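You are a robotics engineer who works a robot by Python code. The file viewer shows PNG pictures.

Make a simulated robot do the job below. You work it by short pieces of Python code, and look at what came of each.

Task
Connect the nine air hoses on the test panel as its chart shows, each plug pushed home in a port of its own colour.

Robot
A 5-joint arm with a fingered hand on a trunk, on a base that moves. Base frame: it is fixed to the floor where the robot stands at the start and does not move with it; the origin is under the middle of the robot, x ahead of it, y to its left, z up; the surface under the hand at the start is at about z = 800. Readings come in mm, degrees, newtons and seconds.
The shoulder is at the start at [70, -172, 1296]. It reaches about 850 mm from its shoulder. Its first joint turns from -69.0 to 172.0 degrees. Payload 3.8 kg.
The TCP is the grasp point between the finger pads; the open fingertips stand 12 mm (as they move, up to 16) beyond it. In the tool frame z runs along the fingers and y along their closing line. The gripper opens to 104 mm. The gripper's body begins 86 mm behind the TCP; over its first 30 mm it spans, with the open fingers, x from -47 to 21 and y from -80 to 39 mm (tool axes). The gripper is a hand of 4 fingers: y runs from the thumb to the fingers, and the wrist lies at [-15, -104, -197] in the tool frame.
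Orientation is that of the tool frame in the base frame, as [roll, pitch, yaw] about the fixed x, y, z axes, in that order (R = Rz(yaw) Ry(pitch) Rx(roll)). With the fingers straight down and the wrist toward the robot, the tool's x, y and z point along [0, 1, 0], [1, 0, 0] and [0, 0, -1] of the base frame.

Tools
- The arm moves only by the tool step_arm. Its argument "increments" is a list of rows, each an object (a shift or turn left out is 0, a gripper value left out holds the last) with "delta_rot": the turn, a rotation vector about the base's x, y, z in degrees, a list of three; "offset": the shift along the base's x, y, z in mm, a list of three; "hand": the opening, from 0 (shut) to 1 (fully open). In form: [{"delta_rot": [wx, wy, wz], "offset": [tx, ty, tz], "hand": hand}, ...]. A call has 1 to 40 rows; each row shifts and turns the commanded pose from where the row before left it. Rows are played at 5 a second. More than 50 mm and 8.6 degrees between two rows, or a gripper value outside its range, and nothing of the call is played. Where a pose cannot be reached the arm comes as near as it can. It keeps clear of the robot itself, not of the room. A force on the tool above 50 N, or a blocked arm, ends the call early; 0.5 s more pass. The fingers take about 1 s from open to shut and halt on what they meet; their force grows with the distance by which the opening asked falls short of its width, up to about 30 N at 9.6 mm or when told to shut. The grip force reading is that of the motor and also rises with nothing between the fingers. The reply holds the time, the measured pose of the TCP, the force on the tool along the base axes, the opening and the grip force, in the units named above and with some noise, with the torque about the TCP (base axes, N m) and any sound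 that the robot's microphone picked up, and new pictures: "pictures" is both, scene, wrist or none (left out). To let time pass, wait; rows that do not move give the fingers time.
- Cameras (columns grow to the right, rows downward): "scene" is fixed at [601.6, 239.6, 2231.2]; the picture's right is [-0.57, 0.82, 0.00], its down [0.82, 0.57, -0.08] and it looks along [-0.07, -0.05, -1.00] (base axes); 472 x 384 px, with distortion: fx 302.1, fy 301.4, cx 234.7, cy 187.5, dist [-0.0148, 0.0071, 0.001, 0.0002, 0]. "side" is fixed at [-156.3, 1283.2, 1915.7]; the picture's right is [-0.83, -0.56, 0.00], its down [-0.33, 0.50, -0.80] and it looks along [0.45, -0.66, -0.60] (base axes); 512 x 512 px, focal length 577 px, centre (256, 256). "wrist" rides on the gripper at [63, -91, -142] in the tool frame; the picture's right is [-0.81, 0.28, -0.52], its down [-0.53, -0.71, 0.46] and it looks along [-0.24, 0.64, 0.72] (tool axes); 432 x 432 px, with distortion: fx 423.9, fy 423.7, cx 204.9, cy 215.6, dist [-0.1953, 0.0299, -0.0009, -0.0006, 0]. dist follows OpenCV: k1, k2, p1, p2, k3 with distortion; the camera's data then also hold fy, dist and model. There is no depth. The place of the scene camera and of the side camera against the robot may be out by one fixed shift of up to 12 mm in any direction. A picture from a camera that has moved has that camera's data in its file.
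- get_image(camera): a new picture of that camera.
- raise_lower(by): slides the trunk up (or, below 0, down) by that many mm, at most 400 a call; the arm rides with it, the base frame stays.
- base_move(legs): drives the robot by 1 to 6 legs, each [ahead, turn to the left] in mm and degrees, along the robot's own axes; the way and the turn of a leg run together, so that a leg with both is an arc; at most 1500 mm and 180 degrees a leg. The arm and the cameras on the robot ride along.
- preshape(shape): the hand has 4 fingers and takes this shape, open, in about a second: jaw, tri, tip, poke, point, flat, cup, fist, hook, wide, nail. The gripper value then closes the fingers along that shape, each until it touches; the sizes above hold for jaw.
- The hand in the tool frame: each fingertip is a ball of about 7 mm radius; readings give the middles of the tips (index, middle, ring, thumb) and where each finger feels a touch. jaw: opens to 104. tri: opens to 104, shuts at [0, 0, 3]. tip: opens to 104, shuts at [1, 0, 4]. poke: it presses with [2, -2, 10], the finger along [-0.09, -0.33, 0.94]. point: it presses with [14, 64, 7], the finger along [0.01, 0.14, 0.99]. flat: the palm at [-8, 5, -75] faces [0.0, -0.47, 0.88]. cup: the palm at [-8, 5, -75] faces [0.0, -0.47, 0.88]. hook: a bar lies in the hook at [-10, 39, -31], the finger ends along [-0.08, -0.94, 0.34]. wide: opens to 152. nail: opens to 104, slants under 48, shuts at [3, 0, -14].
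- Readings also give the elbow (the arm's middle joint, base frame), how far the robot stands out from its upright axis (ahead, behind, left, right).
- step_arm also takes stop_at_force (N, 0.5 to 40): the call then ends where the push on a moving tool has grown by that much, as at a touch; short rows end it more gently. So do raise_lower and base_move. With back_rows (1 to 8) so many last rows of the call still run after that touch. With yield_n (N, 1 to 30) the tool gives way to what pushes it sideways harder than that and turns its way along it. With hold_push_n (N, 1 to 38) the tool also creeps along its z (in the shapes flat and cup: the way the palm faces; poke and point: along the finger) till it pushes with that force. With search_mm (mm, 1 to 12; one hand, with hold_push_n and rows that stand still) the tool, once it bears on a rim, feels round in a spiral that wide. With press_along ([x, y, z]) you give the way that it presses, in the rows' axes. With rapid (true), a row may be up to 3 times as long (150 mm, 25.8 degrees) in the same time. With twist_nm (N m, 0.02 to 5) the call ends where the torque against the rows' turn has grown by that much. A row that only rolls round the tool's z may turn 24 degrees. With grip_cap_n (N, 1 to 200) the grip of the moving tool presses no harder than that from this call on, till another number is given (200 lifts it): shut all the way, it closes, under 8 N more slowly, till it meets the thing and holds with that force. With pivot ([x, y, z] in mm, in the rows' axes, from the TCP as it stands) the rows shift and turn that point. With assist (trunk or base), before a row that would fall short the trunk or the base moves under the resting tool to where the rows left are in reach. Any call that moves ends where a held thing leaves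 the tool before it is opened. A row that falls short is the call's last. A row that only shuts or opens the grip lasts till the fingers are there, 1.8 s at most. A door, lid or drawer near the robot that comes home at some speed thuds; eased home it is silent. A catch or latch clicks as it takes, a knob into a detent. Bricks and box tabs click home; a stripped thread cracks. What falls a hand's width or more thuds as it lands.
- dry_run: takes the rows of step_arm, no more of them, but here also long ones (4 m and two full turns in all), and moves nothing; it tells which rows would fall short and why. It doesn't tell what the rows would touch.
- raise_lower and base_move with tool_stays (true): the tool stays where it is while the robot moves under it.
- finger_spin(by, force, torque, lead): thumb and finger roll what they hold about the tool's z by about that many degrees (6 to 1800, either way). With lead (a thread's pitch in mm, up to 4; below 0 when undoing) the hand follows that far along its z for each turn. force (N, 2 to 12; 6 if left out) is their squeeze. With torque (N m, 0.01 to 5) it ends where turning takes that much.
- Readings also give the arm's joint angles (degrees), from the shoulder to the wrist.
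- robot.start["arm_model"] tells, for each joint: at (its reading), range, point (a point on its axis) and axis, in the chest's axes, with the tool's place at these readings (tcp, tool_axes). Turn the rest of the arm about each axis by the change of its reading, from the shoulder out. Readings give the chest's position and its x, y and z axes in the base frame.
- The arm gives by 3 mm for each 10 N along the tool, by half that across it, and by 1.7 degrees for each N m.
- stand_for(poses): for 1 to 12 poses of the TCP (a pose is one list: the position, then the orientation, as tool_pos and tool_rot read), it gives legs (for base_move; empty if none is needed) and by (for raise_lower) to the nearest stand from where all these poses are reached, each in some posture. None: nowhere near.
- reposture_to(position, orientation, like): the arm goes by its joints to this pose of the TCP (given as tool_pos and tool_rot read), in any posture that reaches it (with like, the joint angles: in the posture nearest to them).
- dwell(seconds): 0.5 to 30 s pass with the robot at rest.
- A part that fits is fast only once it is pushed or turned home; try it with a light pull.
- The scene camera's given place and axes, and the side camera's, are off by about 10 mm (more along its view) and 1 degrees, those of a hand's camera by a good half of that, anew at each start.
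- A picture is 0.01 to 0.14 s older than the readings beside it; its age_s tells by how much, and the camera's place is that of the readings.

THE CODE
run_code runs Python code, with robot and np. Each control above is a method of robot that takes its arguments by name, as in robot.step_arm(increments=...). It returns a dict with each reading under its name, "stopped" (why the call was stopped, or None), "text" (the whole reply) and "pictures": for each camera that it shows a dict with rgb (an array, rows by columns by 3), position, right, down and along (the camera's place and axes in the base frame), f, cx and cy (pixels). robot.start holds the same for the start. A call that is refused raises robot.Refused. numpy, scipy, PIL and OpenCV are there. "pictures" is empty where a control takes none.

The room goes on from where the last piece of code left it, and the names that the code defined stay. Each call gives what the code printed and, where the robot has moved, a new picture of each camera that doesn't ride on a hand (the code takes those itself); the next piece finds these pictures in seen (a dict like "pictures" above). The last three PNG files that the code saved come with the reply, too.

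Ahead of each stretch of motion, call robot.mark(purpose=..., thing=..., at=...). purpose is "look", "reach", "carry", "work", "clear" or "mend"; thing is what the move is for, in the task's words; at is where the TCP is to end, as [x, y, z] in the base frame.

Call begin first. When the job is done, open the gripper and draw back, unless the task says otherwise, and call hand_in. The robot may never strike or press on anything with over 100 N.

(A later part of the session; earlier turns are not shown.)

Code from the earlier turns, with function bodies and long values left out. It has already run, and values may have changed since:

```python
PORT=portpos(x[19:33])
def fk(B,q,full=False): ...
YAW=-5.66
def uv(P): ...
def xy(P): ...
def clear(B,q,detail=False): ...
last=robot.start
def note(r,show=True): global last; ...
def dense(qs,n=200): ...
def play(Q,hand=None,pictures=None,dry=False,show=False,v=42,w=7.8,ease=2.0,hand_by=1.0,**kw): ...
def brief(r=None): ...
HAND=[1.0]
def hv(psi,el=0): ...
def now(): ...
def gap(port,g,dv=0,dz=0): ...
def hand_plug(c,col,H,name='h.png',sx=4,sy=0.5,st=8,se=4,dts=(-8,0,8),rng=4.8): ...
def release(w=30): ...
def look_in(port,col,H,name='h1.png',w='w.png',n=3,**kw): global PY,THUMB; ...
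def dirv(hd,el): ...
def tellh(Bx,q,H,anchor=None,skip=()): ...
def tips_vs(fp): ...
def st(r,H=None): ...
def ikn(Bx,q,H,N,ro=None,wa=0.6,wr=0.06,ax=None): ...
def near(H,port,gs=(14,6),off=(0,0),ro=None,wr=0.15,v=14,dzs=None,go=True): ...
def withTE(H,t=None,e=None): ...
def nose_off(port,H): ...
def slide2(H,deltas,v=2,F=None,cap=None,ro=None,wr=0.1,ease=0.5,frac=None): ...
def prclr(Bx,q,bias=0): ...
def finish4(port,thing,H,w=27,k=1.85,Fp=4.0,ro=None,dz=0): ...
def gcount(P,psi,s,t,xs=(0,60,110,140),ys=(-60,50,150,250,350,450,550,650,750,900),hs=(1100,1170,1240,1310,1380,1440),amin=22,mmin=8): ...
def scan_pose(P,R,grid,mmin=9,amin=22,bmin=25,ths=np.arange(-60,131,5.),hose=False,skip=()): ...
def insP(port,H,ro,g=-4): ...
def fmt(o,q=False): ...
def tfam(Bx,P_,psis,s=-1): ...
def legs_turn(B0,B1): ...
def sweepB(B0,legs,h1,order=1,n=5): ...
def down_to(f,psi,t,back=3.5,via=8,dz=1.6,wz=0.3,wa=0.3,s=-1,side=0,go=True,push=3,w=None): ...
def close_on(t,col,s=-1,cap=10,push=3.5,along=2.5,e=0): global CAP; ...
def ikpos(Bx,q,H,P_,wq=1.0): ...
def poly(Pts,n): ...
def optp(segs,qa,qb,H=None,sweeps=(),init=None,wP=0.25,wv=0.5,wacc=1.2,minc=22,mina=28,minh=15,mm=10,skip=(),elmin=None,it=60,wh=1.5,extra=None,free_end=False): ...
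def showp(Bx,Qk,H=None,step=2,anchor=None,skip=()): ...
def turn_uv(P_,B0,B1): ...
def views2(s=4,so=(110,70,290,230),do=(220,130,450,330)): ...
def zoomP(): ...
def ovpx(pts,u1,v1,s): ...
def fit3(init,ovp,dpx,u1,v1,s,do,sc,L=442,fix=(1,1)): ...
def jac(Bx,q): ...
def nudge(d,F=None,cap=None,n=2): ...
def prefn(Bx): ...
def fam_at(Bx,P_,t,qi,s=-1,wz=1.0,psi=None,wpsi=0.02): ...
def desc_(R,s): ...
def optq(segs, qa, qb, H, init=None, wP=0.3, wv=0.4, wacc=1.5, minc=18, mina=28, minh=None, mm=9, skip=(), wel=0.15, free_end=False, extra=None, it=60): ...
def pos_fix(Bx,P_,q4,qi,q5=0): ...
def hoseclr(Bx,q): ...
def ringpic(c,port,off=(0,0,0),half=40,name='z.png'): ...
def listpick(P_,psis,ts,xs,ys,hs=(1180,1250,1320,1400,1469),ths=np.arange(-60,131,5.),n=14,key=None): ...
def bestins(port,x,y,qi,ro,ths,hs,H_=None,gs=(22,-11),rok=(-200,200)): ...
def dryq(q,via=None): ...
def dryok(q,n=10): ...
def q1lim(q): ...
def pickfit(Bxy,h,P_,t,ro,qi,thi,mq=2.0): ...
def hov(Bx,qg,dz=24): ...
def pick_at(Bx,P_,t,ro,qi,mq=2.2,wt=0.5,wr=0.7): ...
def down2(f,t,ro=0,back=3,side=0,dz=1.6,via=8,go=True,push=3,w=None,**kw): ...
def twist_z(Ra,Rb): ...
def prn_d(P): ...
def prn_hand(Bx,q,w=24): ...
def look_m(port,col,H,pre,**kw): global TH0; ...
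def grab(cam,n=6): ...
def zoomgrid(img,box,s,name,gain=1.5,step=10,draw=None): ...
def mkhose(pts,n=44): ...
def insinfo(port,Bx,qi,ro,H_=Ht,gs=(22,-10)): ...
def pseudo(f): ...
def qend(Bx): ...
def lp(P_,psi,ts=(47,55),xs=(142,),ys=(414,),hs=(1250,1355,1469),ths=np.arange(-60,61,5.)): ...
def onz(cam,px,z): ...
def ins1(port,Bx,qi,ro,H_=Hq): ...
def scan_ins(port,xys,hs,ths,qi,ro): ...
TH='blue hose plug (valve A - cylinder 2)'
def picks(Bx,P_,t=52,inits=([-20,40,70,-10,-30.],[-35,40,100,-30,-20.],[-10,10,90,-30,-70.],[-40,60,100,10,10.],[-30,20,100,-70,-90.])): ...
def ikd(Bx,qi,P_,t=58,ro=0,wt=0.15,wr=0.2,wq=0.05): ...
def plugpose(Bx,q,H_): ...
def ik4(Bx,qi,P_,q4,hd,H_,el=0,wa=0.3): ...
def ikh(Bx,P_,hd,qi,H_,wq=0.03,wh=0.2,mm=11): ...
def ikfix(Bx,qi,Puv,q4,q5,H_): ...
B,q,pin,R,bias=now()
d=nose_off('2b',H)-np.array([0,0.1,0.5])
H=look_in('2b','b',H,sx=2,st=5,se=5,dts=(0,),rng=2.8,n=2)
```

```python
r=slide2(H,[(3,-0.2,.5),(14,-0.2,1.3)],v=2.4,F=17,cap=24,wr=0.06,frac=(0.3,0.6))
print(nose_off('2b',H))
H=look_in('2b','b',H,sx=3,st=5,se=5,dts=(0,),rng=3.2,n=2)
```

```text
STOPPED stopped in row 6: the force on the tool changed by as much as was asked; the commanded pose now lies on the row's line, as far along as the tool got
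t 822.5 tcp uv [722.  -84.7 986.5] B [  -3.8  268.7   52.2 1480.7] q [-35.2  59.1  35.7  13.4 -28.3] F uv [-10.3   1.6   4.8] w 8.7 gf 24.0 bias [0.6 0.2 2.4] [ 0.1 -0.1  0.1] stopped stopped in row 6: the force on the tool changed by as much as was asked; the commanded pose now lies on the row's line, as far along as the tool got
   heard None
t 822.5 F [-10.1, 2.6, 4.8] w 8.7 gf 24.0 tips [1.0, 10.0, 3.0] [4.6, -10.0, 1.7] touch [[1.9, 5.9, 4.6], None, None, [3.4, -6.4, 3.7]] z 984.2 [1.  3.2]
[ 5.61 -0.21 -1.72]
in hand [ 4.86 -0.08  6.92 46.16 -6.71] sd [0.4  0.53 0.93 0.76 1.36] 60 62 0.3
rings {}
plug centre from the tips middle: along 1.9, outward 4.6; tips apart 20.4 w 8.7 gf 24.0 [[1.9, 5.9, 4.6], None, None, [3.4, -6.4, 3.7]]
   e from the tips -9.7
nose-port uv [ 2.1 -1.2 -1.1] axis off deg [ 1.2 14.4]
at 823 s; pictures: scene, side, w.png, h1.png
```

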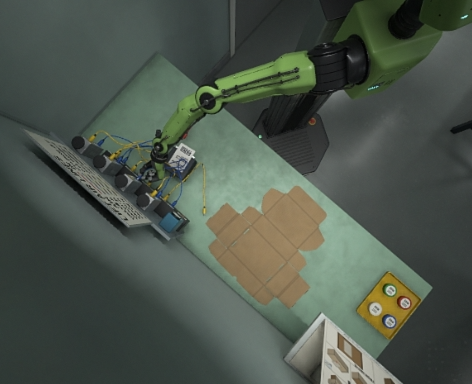

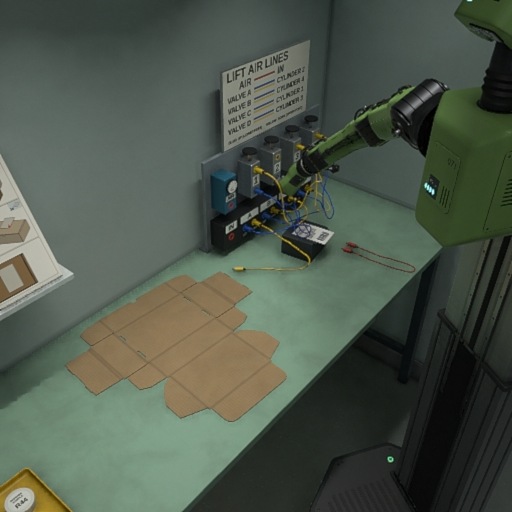

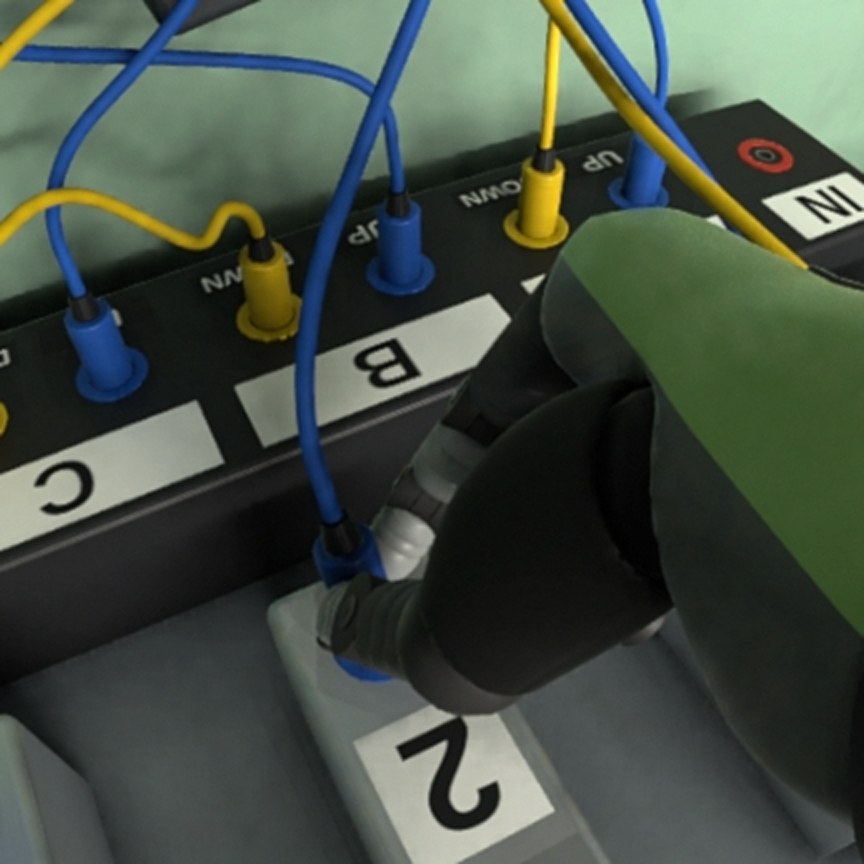

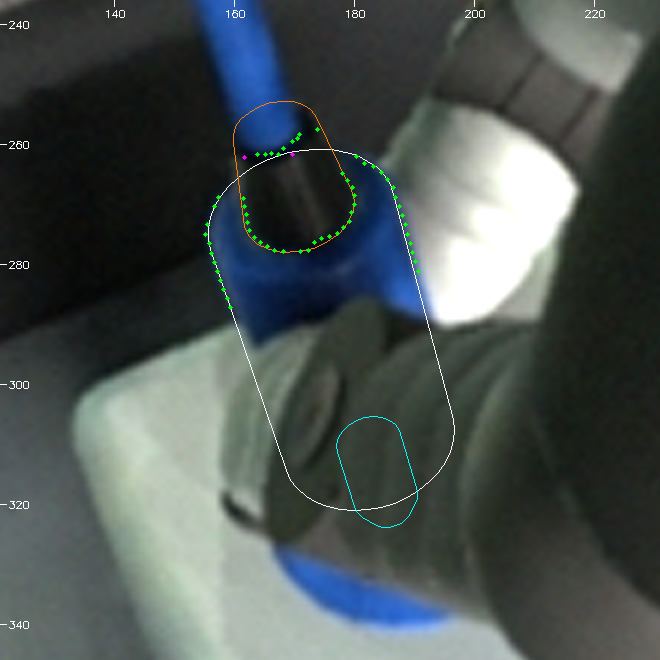

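```python
robot.mark(purpose='mend',thing=TH,at=[float(x) for x in np.array(last['tool_pos'])+xy([-1,1.2,5])])
r=slide2(H,[(-0.8,0.6,2.5),(-1,1.2,5)],v=2.0,F=9,cap=16,wr=0.06,frac=(0,0))
print(nose_off('2b',H))
H=look_in('2b','b',H,sx=3,st=6,se=6,dts=(0,),rng=3.4,n=2)
```

```text
t 823.6 tcp uv [722.4 -84.6 988.6] B [  -2.8  267.3   52.2 1479.3] q [-34.   59.   29.7  24.5 -25.9] F uv [-8.2  1.6  0.1] w 8.1 gf 16.3 bias [1.7 1.7 0.6] [ 0.1 -0.1  0. ] stopped None
   heard None
t 823.6 F [-8.0, 2.4, 0.1] w 8.1 gf 16.3 tips [3.0, 10.8, 4.1] [4.6, -10.0, 1.7] touch [[3.9, 6.8, 4.7], None, None, [5.0, -5.2, 4.1]] z 986.7 [1.5 2.8]
[ 3.35 -0.83  1.13]
in hand [ 6.11  0.57  6.12 47.61 -2.08] sd [0.39 0.53 0.91 0.66 1.19] 67 67 0.25
rings {'IN': ([-1.3, 0.1], 12.37, 31), 'By': ([-0.1, -0.5], 11.88, 36)}
plug centre from the tips middle: along 0.8, outward 3.9; tips apart 21.0 w 8.1 gf 16.3 [[3.9, 6.8, 4.7], None, None, [5.0, -5.2, 4.1]]
   e from the tips -7.8
nose-port uv [ 1.3  0.2 -1.5] axis off deg [ 4.  10.1]
at 824 s; pictures: scene, side, w.png, h1.png
```

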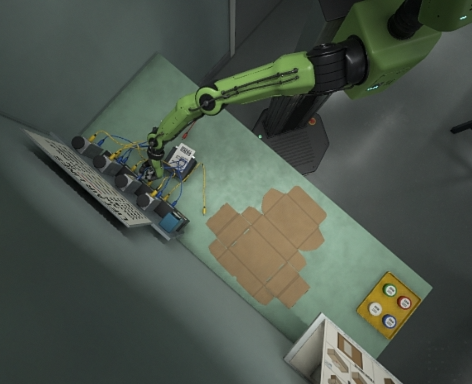

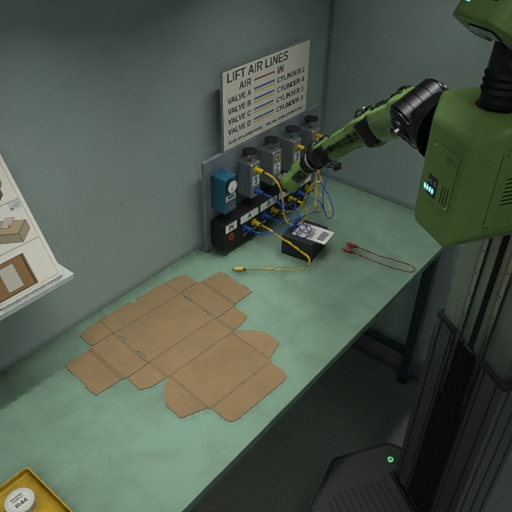

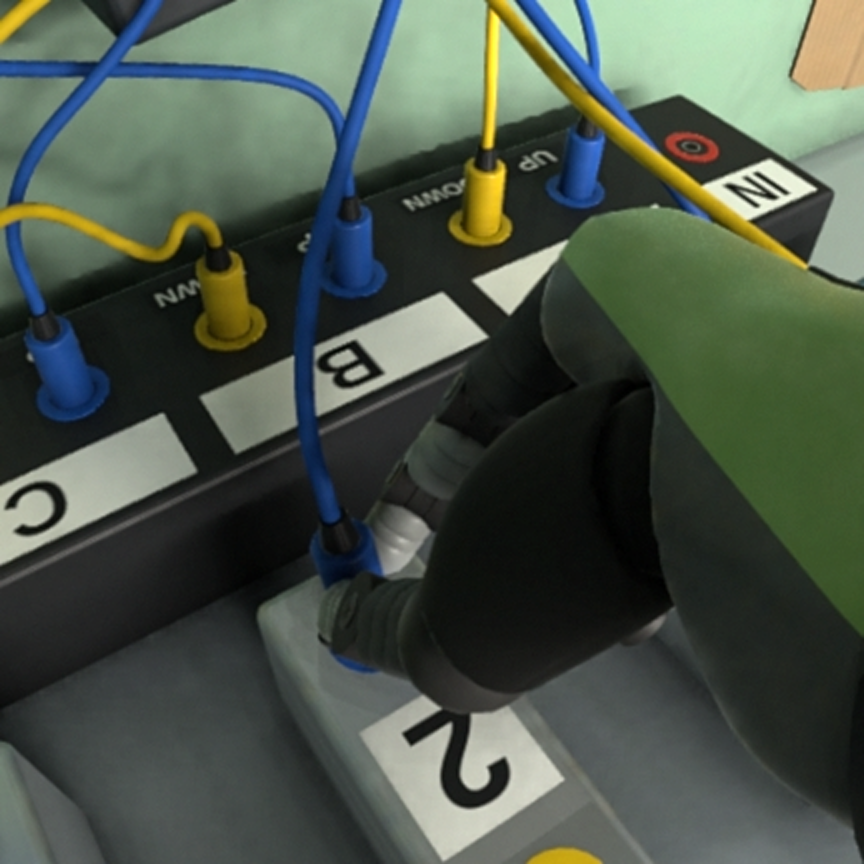

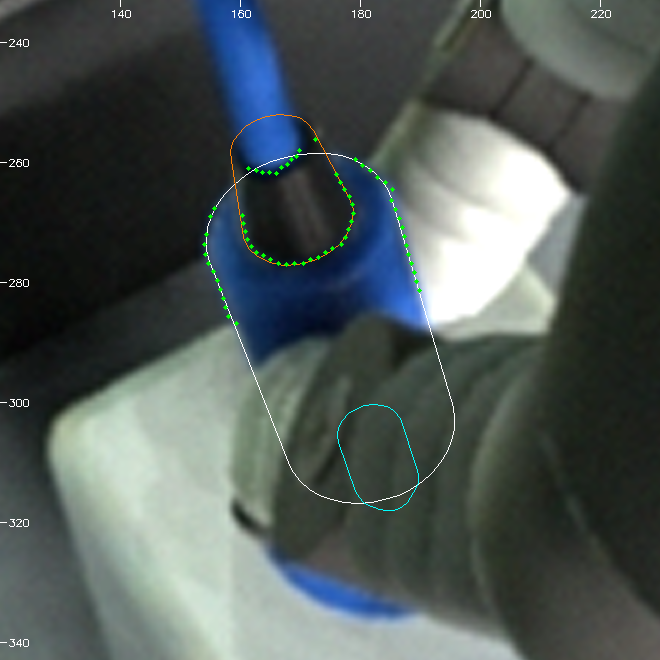

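```python
r=slide2(H,[(0,0.8,2.3),(0.3,1.6,4.6)],v=2.0,F=9,cap=16,wr=0.06,frac=(0,0))
print(nose_off('2b',H))
H=look_in('2b','b',H,sx=3,st=6,se=6,dts=(0,),rng=3.4,n=2)
```

```text
t 824.7 tcp uv [725.3 -82.  995.2] B [  -0.7  268.5   52.2 1480.3] q [-33.3  59.3  27.2  29.3 -24.4] F uv [0.2 0.2 1. ] w 7.1 gf 0.0 bias [ 0.2 -0.2  0.1] [ 0.1 -0.1  0.2] stopped None
   heard None
t 824.7 F [0.2, 0.2, 1.0] w 7.1 gf 0.0 tips [2.5, 5.1, 2.7] [1.1, -4.0, 1.0] touch None z 993.4 None
[5.65 4.09 5.25]
in hand [13.36 -0.31  6.54 48.69  1.18] sd [0.29 0.51 0.88 0.52 0.58] 79 79 0.27
rings {'By': ([0.7, 0.2], 11.9, 36)}
plug centre from the tips middle: along -4.1, outward 11.8; tips apart 9.4 w 7.1 gf 0.0 None
   e from the tips -2.2
nose-port uv [ 1.3  0.1 -0.5] axis off deg [6.2 7.6]
at 825 s; pictures: scene, side, w.png, h1.png
```

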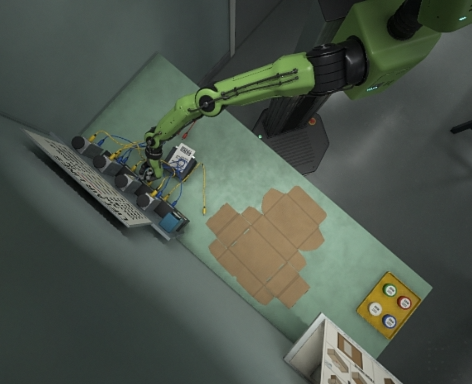

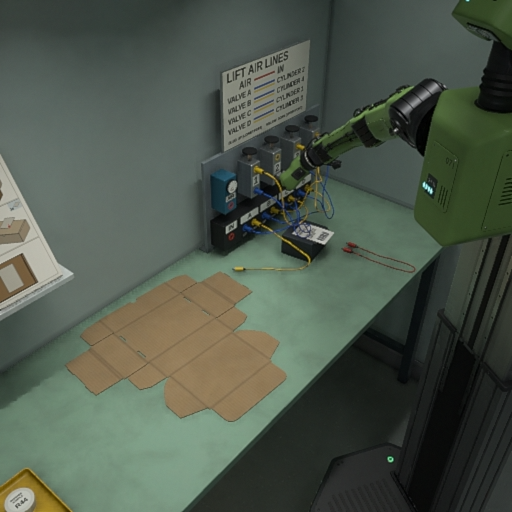

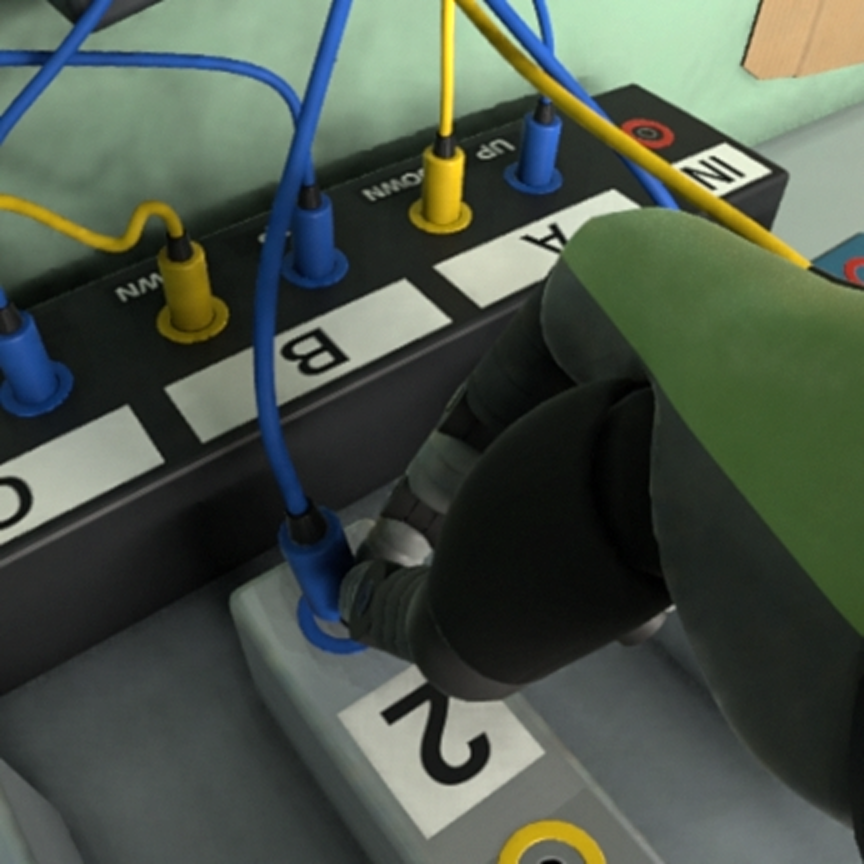

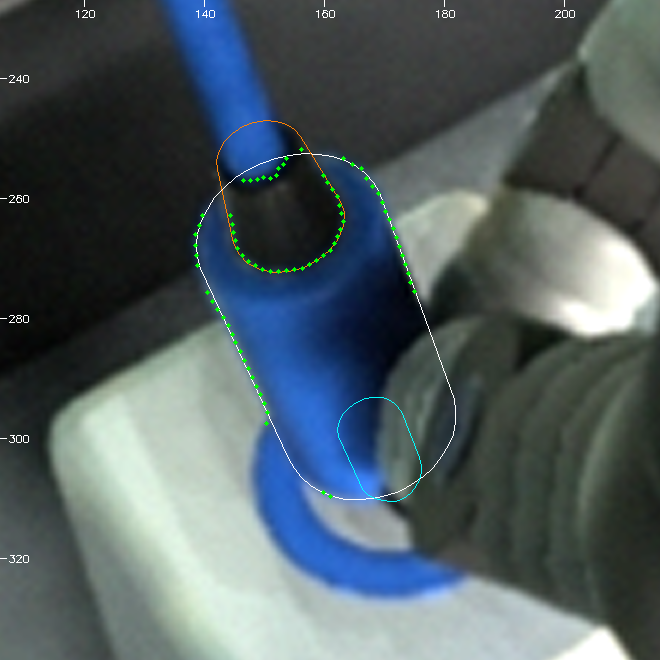

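```python
import types
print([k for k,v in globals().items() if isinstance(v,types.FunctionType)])
pseudo(finish4); pseudo(release)
```

```text
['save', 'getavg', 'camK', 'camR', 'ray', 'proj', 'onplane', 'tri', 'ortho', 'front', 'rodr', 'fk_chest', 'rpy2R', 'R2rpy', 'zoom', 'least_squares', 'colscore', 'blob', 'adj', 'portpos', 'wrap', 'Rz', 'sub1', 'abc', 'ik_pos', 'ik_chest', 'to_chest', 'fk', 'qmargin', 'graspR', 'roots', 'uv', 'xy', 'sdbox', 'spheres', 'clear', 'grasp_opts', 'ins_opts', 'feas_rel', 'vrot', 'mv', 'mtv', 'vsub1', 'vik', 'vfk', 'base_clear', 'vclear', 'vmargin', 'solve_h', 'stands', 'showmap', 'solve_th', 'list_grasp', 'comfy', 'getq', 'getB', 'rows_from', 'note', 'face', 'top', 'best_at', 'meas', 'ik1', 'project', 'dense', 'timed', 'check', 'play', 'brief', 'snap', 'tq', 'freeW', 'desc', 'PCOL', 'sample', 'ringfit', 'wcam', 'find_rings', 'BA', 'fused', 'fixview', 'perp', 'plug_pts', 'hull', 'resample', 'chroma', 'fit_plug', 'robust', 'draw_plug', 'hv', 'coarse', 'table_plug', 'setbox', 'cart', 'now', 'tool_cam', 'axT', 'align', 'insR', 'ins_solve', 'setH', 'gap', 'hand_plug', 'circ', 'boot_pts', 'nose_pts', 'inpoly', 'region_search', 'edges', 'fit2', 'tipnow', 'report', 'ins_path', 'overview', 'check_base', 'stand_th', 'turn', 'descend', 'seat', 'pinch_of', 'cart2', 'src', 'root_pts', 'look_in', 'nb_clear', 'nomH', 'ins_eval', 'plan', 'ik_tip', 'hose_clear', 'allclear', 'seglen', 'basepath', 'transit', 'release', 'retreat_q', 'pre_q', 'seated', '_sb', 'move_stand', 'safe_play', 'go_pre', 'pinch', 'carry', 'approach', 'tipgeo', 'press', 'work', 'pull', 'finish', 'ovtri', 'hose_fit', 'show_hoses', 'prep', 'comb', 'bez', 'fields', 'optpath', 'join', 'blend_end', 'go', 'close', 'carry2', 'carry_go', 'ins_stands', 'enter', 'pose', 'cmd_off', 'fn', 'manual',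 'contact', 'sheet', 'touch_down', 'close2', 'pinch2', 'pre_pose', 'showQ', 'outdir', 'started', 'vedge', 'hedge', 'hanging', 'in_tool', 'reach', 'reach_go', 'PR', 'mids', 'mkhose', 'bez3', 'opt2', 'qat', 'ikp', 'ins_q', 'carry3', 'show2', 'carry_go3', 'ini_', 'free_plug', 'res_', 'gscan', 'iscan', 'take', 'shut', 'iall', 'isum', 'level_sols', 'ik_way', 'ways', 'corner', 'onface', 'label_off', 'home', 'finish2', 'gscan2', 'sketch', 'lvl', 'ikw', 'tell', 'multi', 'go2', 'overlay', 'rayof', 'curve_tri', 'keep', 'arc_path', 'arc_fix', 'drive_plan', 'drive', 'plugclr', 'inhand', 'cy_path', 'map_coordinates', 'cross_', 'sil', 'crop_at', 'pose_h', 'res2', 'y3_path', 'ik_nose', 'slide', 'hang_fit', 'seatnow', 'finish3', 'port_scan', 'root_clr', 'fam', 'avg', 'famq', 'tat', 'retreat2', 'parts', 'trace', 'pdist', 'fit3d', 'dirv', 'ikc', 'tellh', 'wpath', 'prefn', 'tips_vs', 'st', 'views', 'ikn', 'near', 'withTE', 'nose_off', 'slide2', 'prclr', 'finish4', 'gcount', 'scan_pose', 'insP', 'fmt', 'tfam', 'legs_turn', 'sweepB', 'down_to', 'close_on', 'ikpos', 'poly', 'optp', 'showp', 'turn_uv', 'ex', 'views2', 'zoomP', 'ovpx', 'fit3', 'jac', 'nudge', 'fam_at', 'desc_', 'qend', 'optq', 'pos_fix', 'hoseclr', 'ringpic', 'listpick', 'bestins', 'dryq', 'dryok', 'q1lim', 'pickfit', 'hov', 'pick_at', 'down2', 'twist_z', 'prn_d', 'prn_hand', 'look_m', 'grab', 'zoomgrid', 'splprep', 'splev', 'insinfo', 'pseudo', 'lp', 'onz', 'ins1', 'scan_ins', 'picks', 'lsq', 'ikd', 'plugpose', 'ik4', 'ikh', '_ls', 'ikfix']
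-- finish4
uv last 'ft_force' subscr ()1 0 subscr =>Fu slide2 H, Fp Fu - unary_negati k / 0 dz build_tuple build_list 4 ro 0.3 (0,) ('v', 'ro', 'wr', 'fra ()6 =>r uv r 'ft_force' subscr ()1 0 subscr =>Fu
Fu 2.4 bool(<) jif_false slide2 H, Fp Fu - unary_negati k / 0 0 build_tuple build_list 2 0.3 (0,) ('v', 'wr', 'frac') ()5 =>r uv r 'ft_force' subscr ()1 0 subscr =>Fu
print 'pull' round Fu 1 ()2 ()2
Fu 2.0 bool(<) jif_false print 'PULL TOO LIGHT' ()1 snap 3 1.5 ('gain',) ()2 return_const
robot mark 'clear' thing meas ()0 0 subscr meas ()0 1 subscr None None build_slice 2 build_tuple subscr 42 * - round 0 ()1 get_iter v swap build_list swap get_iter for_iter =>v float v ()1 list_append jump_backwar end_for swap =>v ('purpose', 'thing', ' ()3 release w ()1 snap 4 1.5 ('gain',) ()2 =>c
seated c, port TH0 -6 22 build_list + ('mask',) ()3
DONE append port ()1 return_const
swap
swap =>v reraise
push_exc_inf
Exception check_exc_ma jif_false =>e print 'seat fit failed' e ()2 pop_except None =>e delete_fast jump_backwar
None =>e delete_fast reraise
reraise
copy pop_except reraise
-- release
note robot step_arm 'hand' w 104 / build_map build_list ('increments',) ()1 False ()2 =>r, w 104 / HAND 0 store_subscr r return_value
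at 825 s; pictures: none, as the robot has not moved
```

```python
B,q,pin,R,bias=now()
p,R_=fk(B,q)[:2]
Nw=p+R_@(H['X']+22.3*H['a']); aw=R_@H['a']
print(uv(Nw-PORT['2b']),uv(aw))
t_=H['t']
Hn=withTE(dict(H),t_,0.0)
nn=np.array([Hn['a'][2],0,-Hn['a'][0]]); print(Hn['a'],nn)
Hn['X']=np.array([1.4,0.0,3.4])+4.5*Hn['a']-0.5*nn
q1=ikn(B,q,Hn,Nw,ro=-42,wr=0.1,ax=aw)
print(tellh(B,q,H)); print(tellh(B,q1,Hn))
p1,R1=fk(B,q1)[:2]
print(uv(p1-p), R1.T@aw, R1.T@(Nw-22.3*aw-p1), Hn['X'])
for g in (-4,-9):
    for ro in (-40,-55,-70):
        print(g,ro,tellh(B,ikn(B,q1,Hn,gap('2b',g),ro=ro,wr=0.03),Hn))
```

```text
[ 2.13  0.32 -0.51] [0.99 0.11 0.13]
[-0.66  0.    0.75] [0.75 0.   0.66]
[724. -91. 984.] hd 6 el 7 roll -38 q [-33.  59.  27.  29. -24.] [-2, 140, 20] {}
[724. -91. 984.] hd 6 el 8 roll -43 q [-34.  58.  30.  24. -28.] [-2, 145, 22] {}
[ -7.96  -8.1  -10.3 ] [-0.66  0.    0.75] [-1.95 -0.03  6.45] [-1.95  0.    6.45]
-4 -40 [725. -89. 985.] hd -1 el 6 roll -42 q [-38.  60.  37.  16. -19.] [-4, 140, 18] {}
-4 -55 [725. -89. 985.] hd -1 el 6 roll -42 q [-38.  61.  37.  15. -19.] [-4, 140, 18] {}
-4 -70 [725. -89. 985.] hd -1 el 6 roll -42 q [-38.  61.  37.  15. -19.] [-4, 140, 18] {}
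-9 -40 [730. -89. 984.] hd -1 el 8 roll -43 q [-36.  60.  36.  14. -22.] [-9, 137, 20] {}
-9 -55 [730. -89. 984.] hd -1 el 8 roll -44 q [-36.  60.  36.  13. -22.] [-9, 137, 20] {}
-9 -70 [730. -89. 984.] hd -0 el 8 roll -44 q [-36.  60.  36.  13. -22.] [-9, 137, 20] {}
at 825 s; pictures: none, as the robot has not moved
```

```python
Hs=withTE(dict(Hn),58.0,0.0); Hs['X']=np.array([1.4,0.0,3.4])+4.5*Hs['a']-0.5*np.array([Hs['a'][2],0,-Hs['a'][0]])
for g in (-2,-5,-9,-12):
    print(g,tellh(B,ikn(B,q1,Hs,gap('2b',g),ro=-43,wr=0.06),Hs))
Q=dense([q,q1],20)
print([clear(B,k,True) for k in Q[::19]])
```

```text
-2 [723. -89. 987.] hd 0 el -0 roll -40 q [-35.  59.  29.  27. -25.] [-2, 145, 22] {}
-5 [726. -89. 987.] hd -0 el 0 roll -44 q [-37.  60.  33.  22. -27.] [-5, 143, 20] {}
-9 [730. -89. 987.] hd -0 el 1 roll -48 q [-36.  60.  35.  17. -29.] [-9, 140, 19] {}
-12 [733. -89. 986.] hd -0 el 2 roll -49 q [-35.  59.  35.  15. -31.] [-12, 138, 20] {}
[{'cyl1_hand': 38, 'cyl2_hand': 33}, {'manifold_hand': 60, 'cyl1_hand': 49, 'cyl2_hand': 38}]
at 825 s; pictures: none, as the robot has not moved
```

```python
robot.mark(purpose='mend',thing=TH,at=[float(x) for x in p1])
r=release(24)
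r=play(dense([now()[1],q1],20),v=10,ease=1.0)
brief(r); st(r)
B,q,pin,R,bias=now()
H0=dict(Hn)
Hm=look_in('2b','b',Hn,sx=3,st=5,se=5,dts=(0,),rng=3.4,n=2)
```

```text
t 827.2 tcp uv [718.  -92.7 984.4] B [  -0.3  267.3   52.2 1481.2] q [-34.1  58.3  29.1  24.6 -28.1] F uv [-0.2  0.3 -0.2] w 23.7 gf 0.1 bias [ 0.9 -0.3 -1.1] [-0.1 -0.1 -0. ] stopped None
t 827.2 F [-0.2, 0.3, -0.2] w 23.7 gf 0.1 tips [-0.5, 18.5, 3.9] [0.3, -20.7, 2.2] touch None z 983.1 None
in hand [-3.33  0.06  2.41 49.84 -0.34] sd [0.46 0.52 0.88 0.77 1.02] 63 64 0.25
rings {'IN': ([-2.0, 1.1], 12.46, 31)}
plug centre from the tips middle: along 1.6, outward -2.9; tips apart 39.2 w 23.7 gf 0.1 None
   e from the tips -2.7
nose-port uv [-0.9 -0.8  1.5] axis off deg [4.8 7.1]
at 827 s; pictures: scene, side, w.png, h1.png
```

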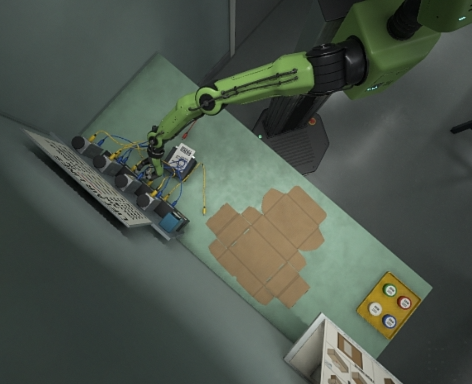

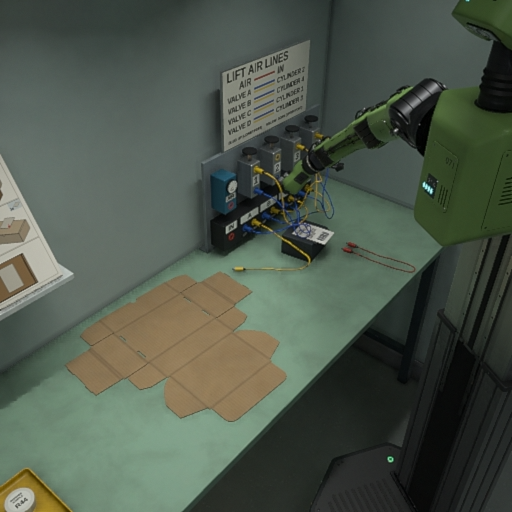

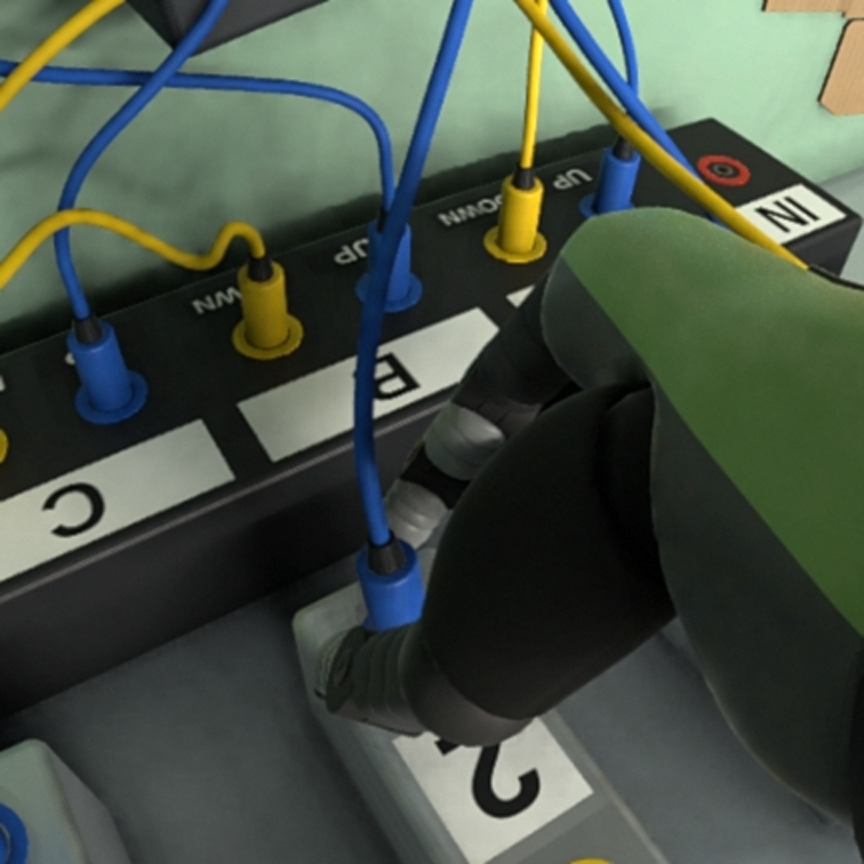

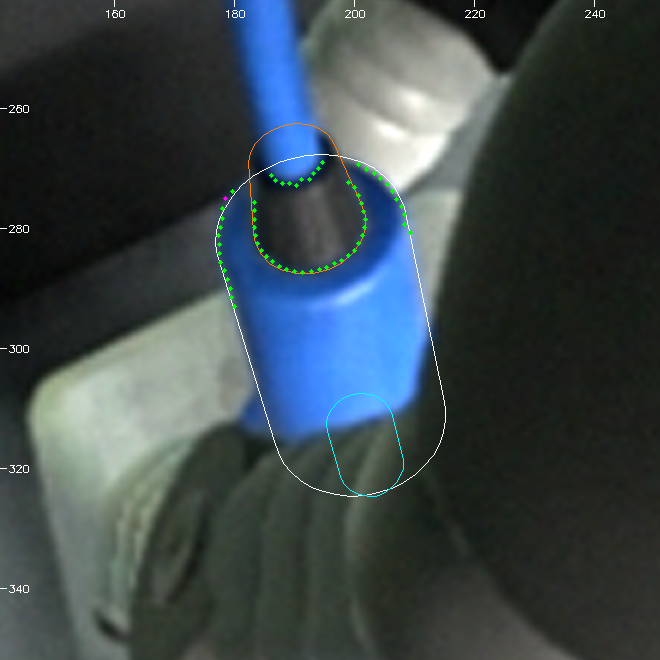

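```python
r=slide2(Hm,[(0,2.7,1.3)],v=3,wr=0.1,frac=(0,))
pseudo(hand_plug)
Hm=look_in('2b','b',Hm,sx=3,st=5,se=5,dts=(0,),rng=3.4,n=3)
```

```text
t 828.1 tcp uv [718.8 -90.  987.3] B [  -0.4  266.8   52.2 1479.1] q [-35.   58.9  29.5  26.  -26.5] F uv [-0.   0.2  0.4] w 23.7 gf 0.1 bias [ 1.4 -0.1  0.8] [ 0.1  0.  -0.1] stopped None
   heard None
t 828.1 F [0.0, 0.2, 0.4] w 23.7 gf 0.1 tips [-0.5, 18.5, 3.9] [0.3, -20.7, 2.2] touch None z 985.3 None
-- hand_plug
tool_cam c ()1 =>w, H 's' subscr =>s s build_tuple <code object <lambda>  make_functio set_function =>pose np r_ H 'X' subscr 0 subscr PY H 'X' subscr 2 subscr H 't' subscr H 'e' subscr build_tuple subscr =>x0 np arange rng unary_negati rng 0.1 + 1.2 ()3 =>g
region_search w, col pose, g get_iter i j k swap build_list swap get_iter for_iter =>i, g get_iter get_iter for_iter =>j, dts get_iter get_iter for_iter =>k x0 i 0 j, k 0 build_list + list_append jump_backwar end_for jump_backwar end_for jump_backwar end_for swap =>k =>j =>i THUMB ()5 =>xs
fit2 w, col pose xs se st sx sy x0 build_tuple <code object <lambda>  make_functio set_function THUMB name ('name',) ()7 =>f
f jif_not_none print 'in-hand fit failed' ()1 return_const
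print 'in hand' f 'x' subscr 'sd' f 'sd' subscr f 'n' subscr f 'N' subscr round f 'rms' subscr 2 ()2 ()7 setH s f 'X' subscr f 'a' subscr ()3 return_value
swap
swap =>k =>j =>i reraise
in hand [-0.96 -0.46  4.42 49.6  -0.54] sd [0.49 0.52 0.97 0.67 1.28] 73 74 0.28
rings {'IN': ([-1.8, 1.9], 12.21, 31)}
plug centre from the tips middle: along 1.6, outward 0.2; tips apart 39.2 w 23.7 gf 0.1 None
   e from the tips -2.6
nose-port uv [ 0.3 -0.5  1.8] axis off deg [5.1 6.9]
at 828 s; pictures: scene, side, w.png, h1.png
```

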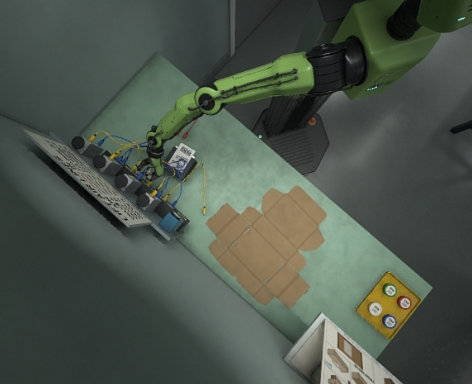

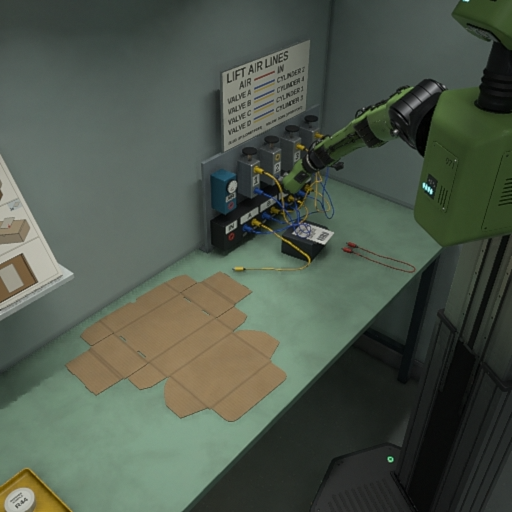

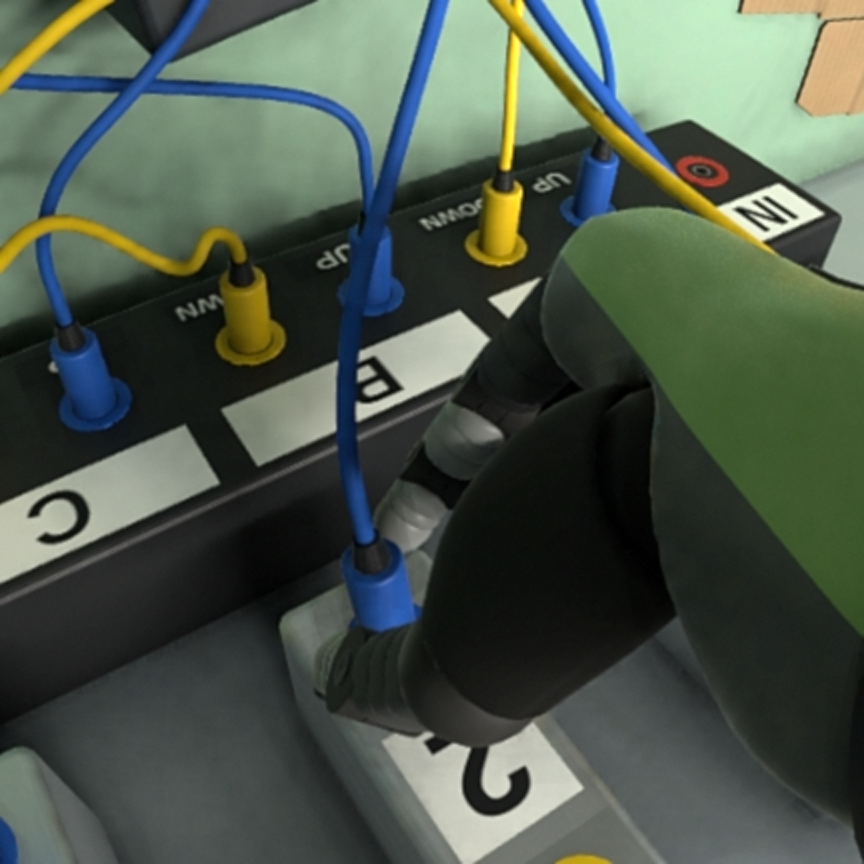

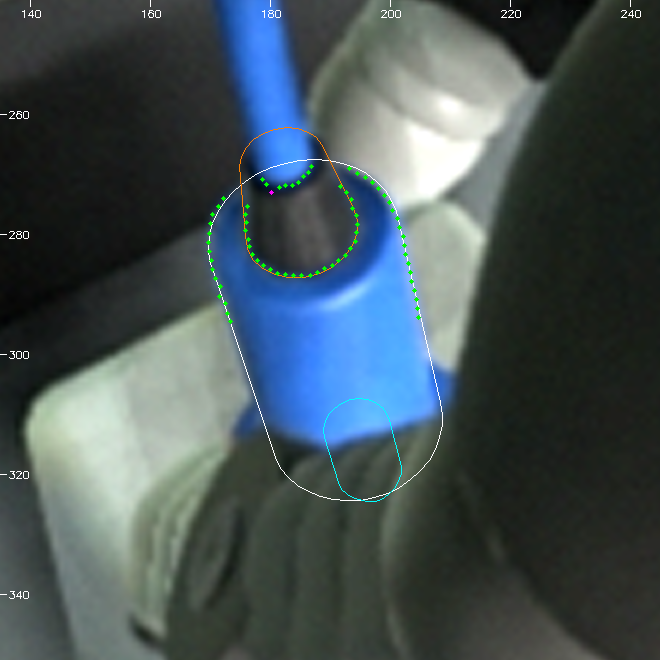

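```python
r=note(robot.step_arm(increments=[{'hand':0.0},{},{}],grip_cap_n=12),False); HAND[0]=0.0
brief(r); st(r)
H=look_in('2b','b',Hm,sx=3,st=5,se=5,dts=(0,),rng=3.4,n=3)
```

```text
t 829.6 tcp uv [719.  -89.6 987.1] B [  -0.2  267.    52.2 1479.2] q [-34.9  58.9  29.5  25.9 -26.5] F uv [0.6 1.  0.4] w 9.7 gf 11.9 bias [ 0.8 -0.3  0.5] [ 0.1  0.1 -0. ] stopped None
t 829.6 F [0.7, 0.9, 0.4] w 9.7 gf 11.9 tips [2.8, 10.7, 4.1] [-0.6, -12.9, 2.5] touch [[1.9, 6.9, 4.1], None, None, [0.7, -6.9, 2.4]] z 985.3 None
in hand [-1.94 -0.04  6.06 51.14  0.58] sd [0.43 0.52 0.89 0.69 0.89] 72 73 0.25
rings {'By': ([0.1, 1.9], 11.81, 36)}
plug centre from the tips middle: along 4.1, outward -0.6; tips apart 23.9 w 9.7 gf 11.9 [[1.9, 6.9, 4.1], None, None, [0.7, -6.9, 2.4]]
   e from the tips 2.2
nose-port uv [2.6 0.3 0.7] axis off deg [4.9 5. ]
at 830 s; pictures: scene, side, w.png, h1.png
```

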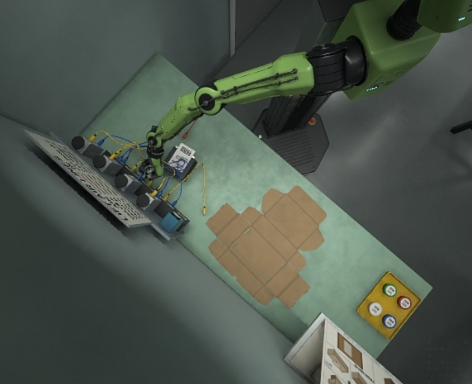

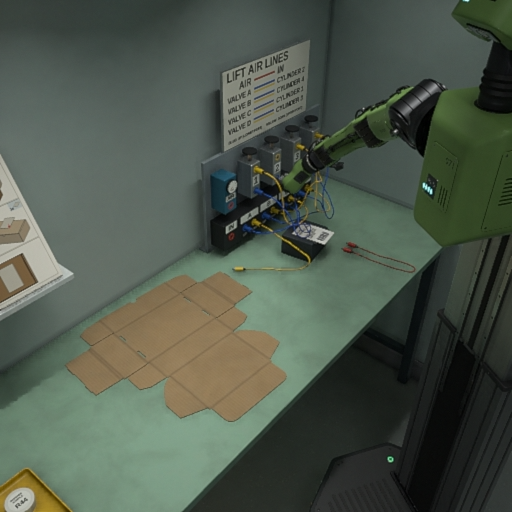

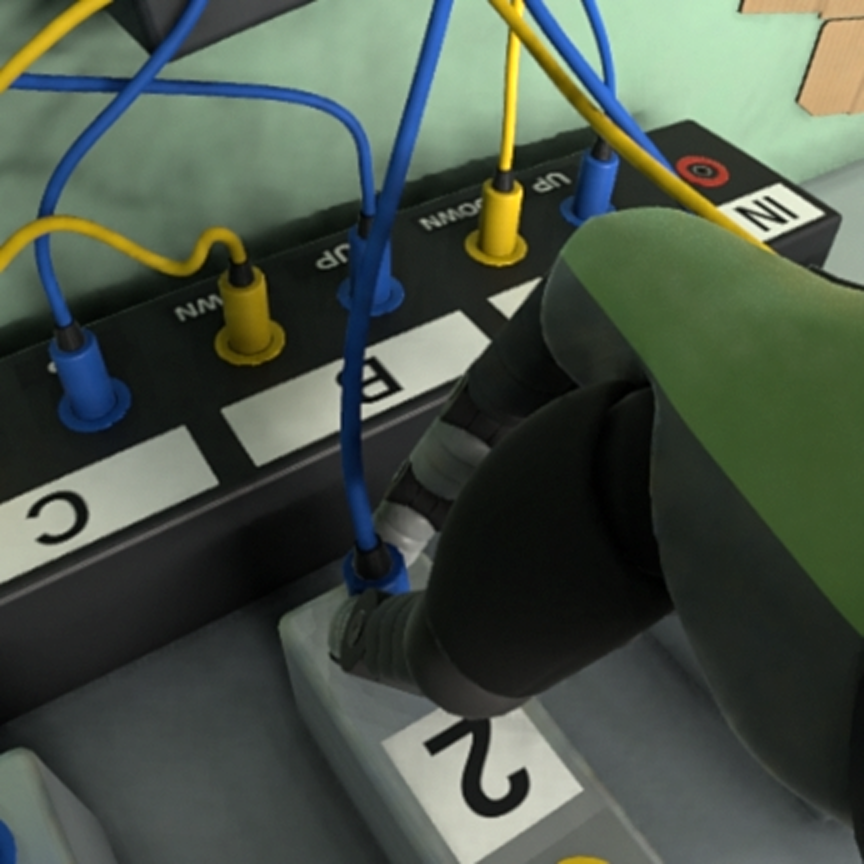

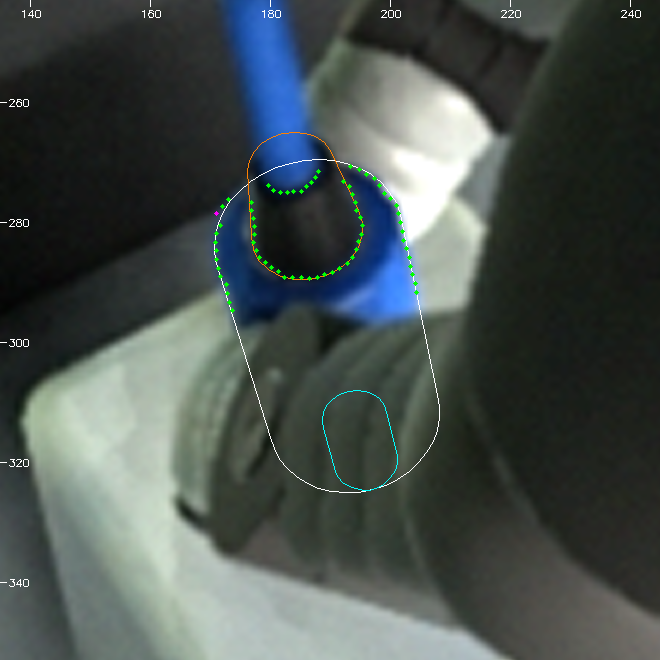

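```python
def aligned(H):
    B,q,pin,R,bias=now(); p,R_=fk(B,q)[:2]
    a=R_.T@hv(YAW); a=a/np.linalg.norm(a)
    piv=H['X']-4.1*H['a']
    Hn=dict(H); Hn['a']=a; Hn['X']=piv+4.1*a
    Hn['t']=np.degrees(np.arctan2(a[2],-a[0])); Hn['e']=np.degrees(np.arcsin(a[1]))
    return Hn,p+R_@(H['X']+22.3*H['a'])
def pushpath(Hal,N0,ds,ro,wr=0.06):
    B,q,pin,R,bias=now(); qs=[q]
    for d in ds:
        qs.append(ikn(B,qs[-1],Hal,N0+xy(d),ro=ro,wr=wr)); print(tellh(B,qs[-1],Hal),uv(fk(B,qs[-1])[0]-fk(B,q)[0]).round(1))
    return np.vstack([np.linspace(qs[i],qs[i+1],8,endpoint=False) for i in range(len(qs)-1)]+[qs[-1][None]])
Hal,N0=aligned(H); print(Hal)
Q=pushpath(Hal,N0,[(0.3,0,0),(3.5,0,0.4)],-42)
robot.mark(purpose='work',thing=TH,at=[float(x) for x in fk(B,Q[-1])[0]+xy([4,0,0])])
r=play(Q,v=2.4,ease=0.5,stop_at_force=8,grip_cap_n=18)
brief(r); print(r.get('heard')); st(r)
H=look_in('2b','b',Hal,sx=3,st=6,se=6,dts=(0,),rng=3.4,n=2)
```

```text
{'s': -1, 'X': array([-1.53, -0.06,  6.36]), 'a': array([-0.53,  0.  ,  0.85]), 't': np.float64(58.207018620081115), 'e': np.float64(0.28465011331904144)}
[724. -89. 988.] hd 0 el -0 roll -39 q [-34.  59.  28.  29. -25.] [-3, 144, 24] {} [0.1 2.1 2.4]
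[728. -89. 988.] hd 0 el 0 roll -42 q [-35.  59.  31.  25. -26.] [-6, 141, 22] {} [3.3 2.3 2.7]
t 830.6 tcp uv [718.1 -88.3 989.3] B [  -1.8  266.5   52.1 1479.4] q [-35.3  59.2  30.5  25.  -26.1] F uv [-5.9 -0.6 -1.7] w 8.5 gf 18.2 bias [ 0.  -0.4  1.9] [-0.1 -0.  -0.1] stopped None
None
t 830.6 F [-5.9, 0.0, -1.7] w 8.5 gf 18.2 tips [0.9, 10.7, 4.3] [1.0, -11.2, 3.3] touch [[1.3, 6.6, 4.1], None, None, [0.9, -5.6, 3.7]] z 987.0 None
in hand [-1.34  0.5   6.31 55.95 -0.29] sd [0.4  0.52 0.92 0.47 1.04] 60 60 0.2
rings {'By': ([-0.6, 1.0], 11.83, 35)}
plug centre from the tips middle: along 3.4, outward -0.5; tips apart 21.9 w 8.5 gf 18.2 [[1.3, 6.6, 4.1], None, None, [0.9, -5.6, 3.7]]
   e from the tips -2.3
nose-port uv [1.9 0.2 0.5] axis off deg [1. 2.]
at 831 s; pictures: scene, side, w.png, h1.png
```

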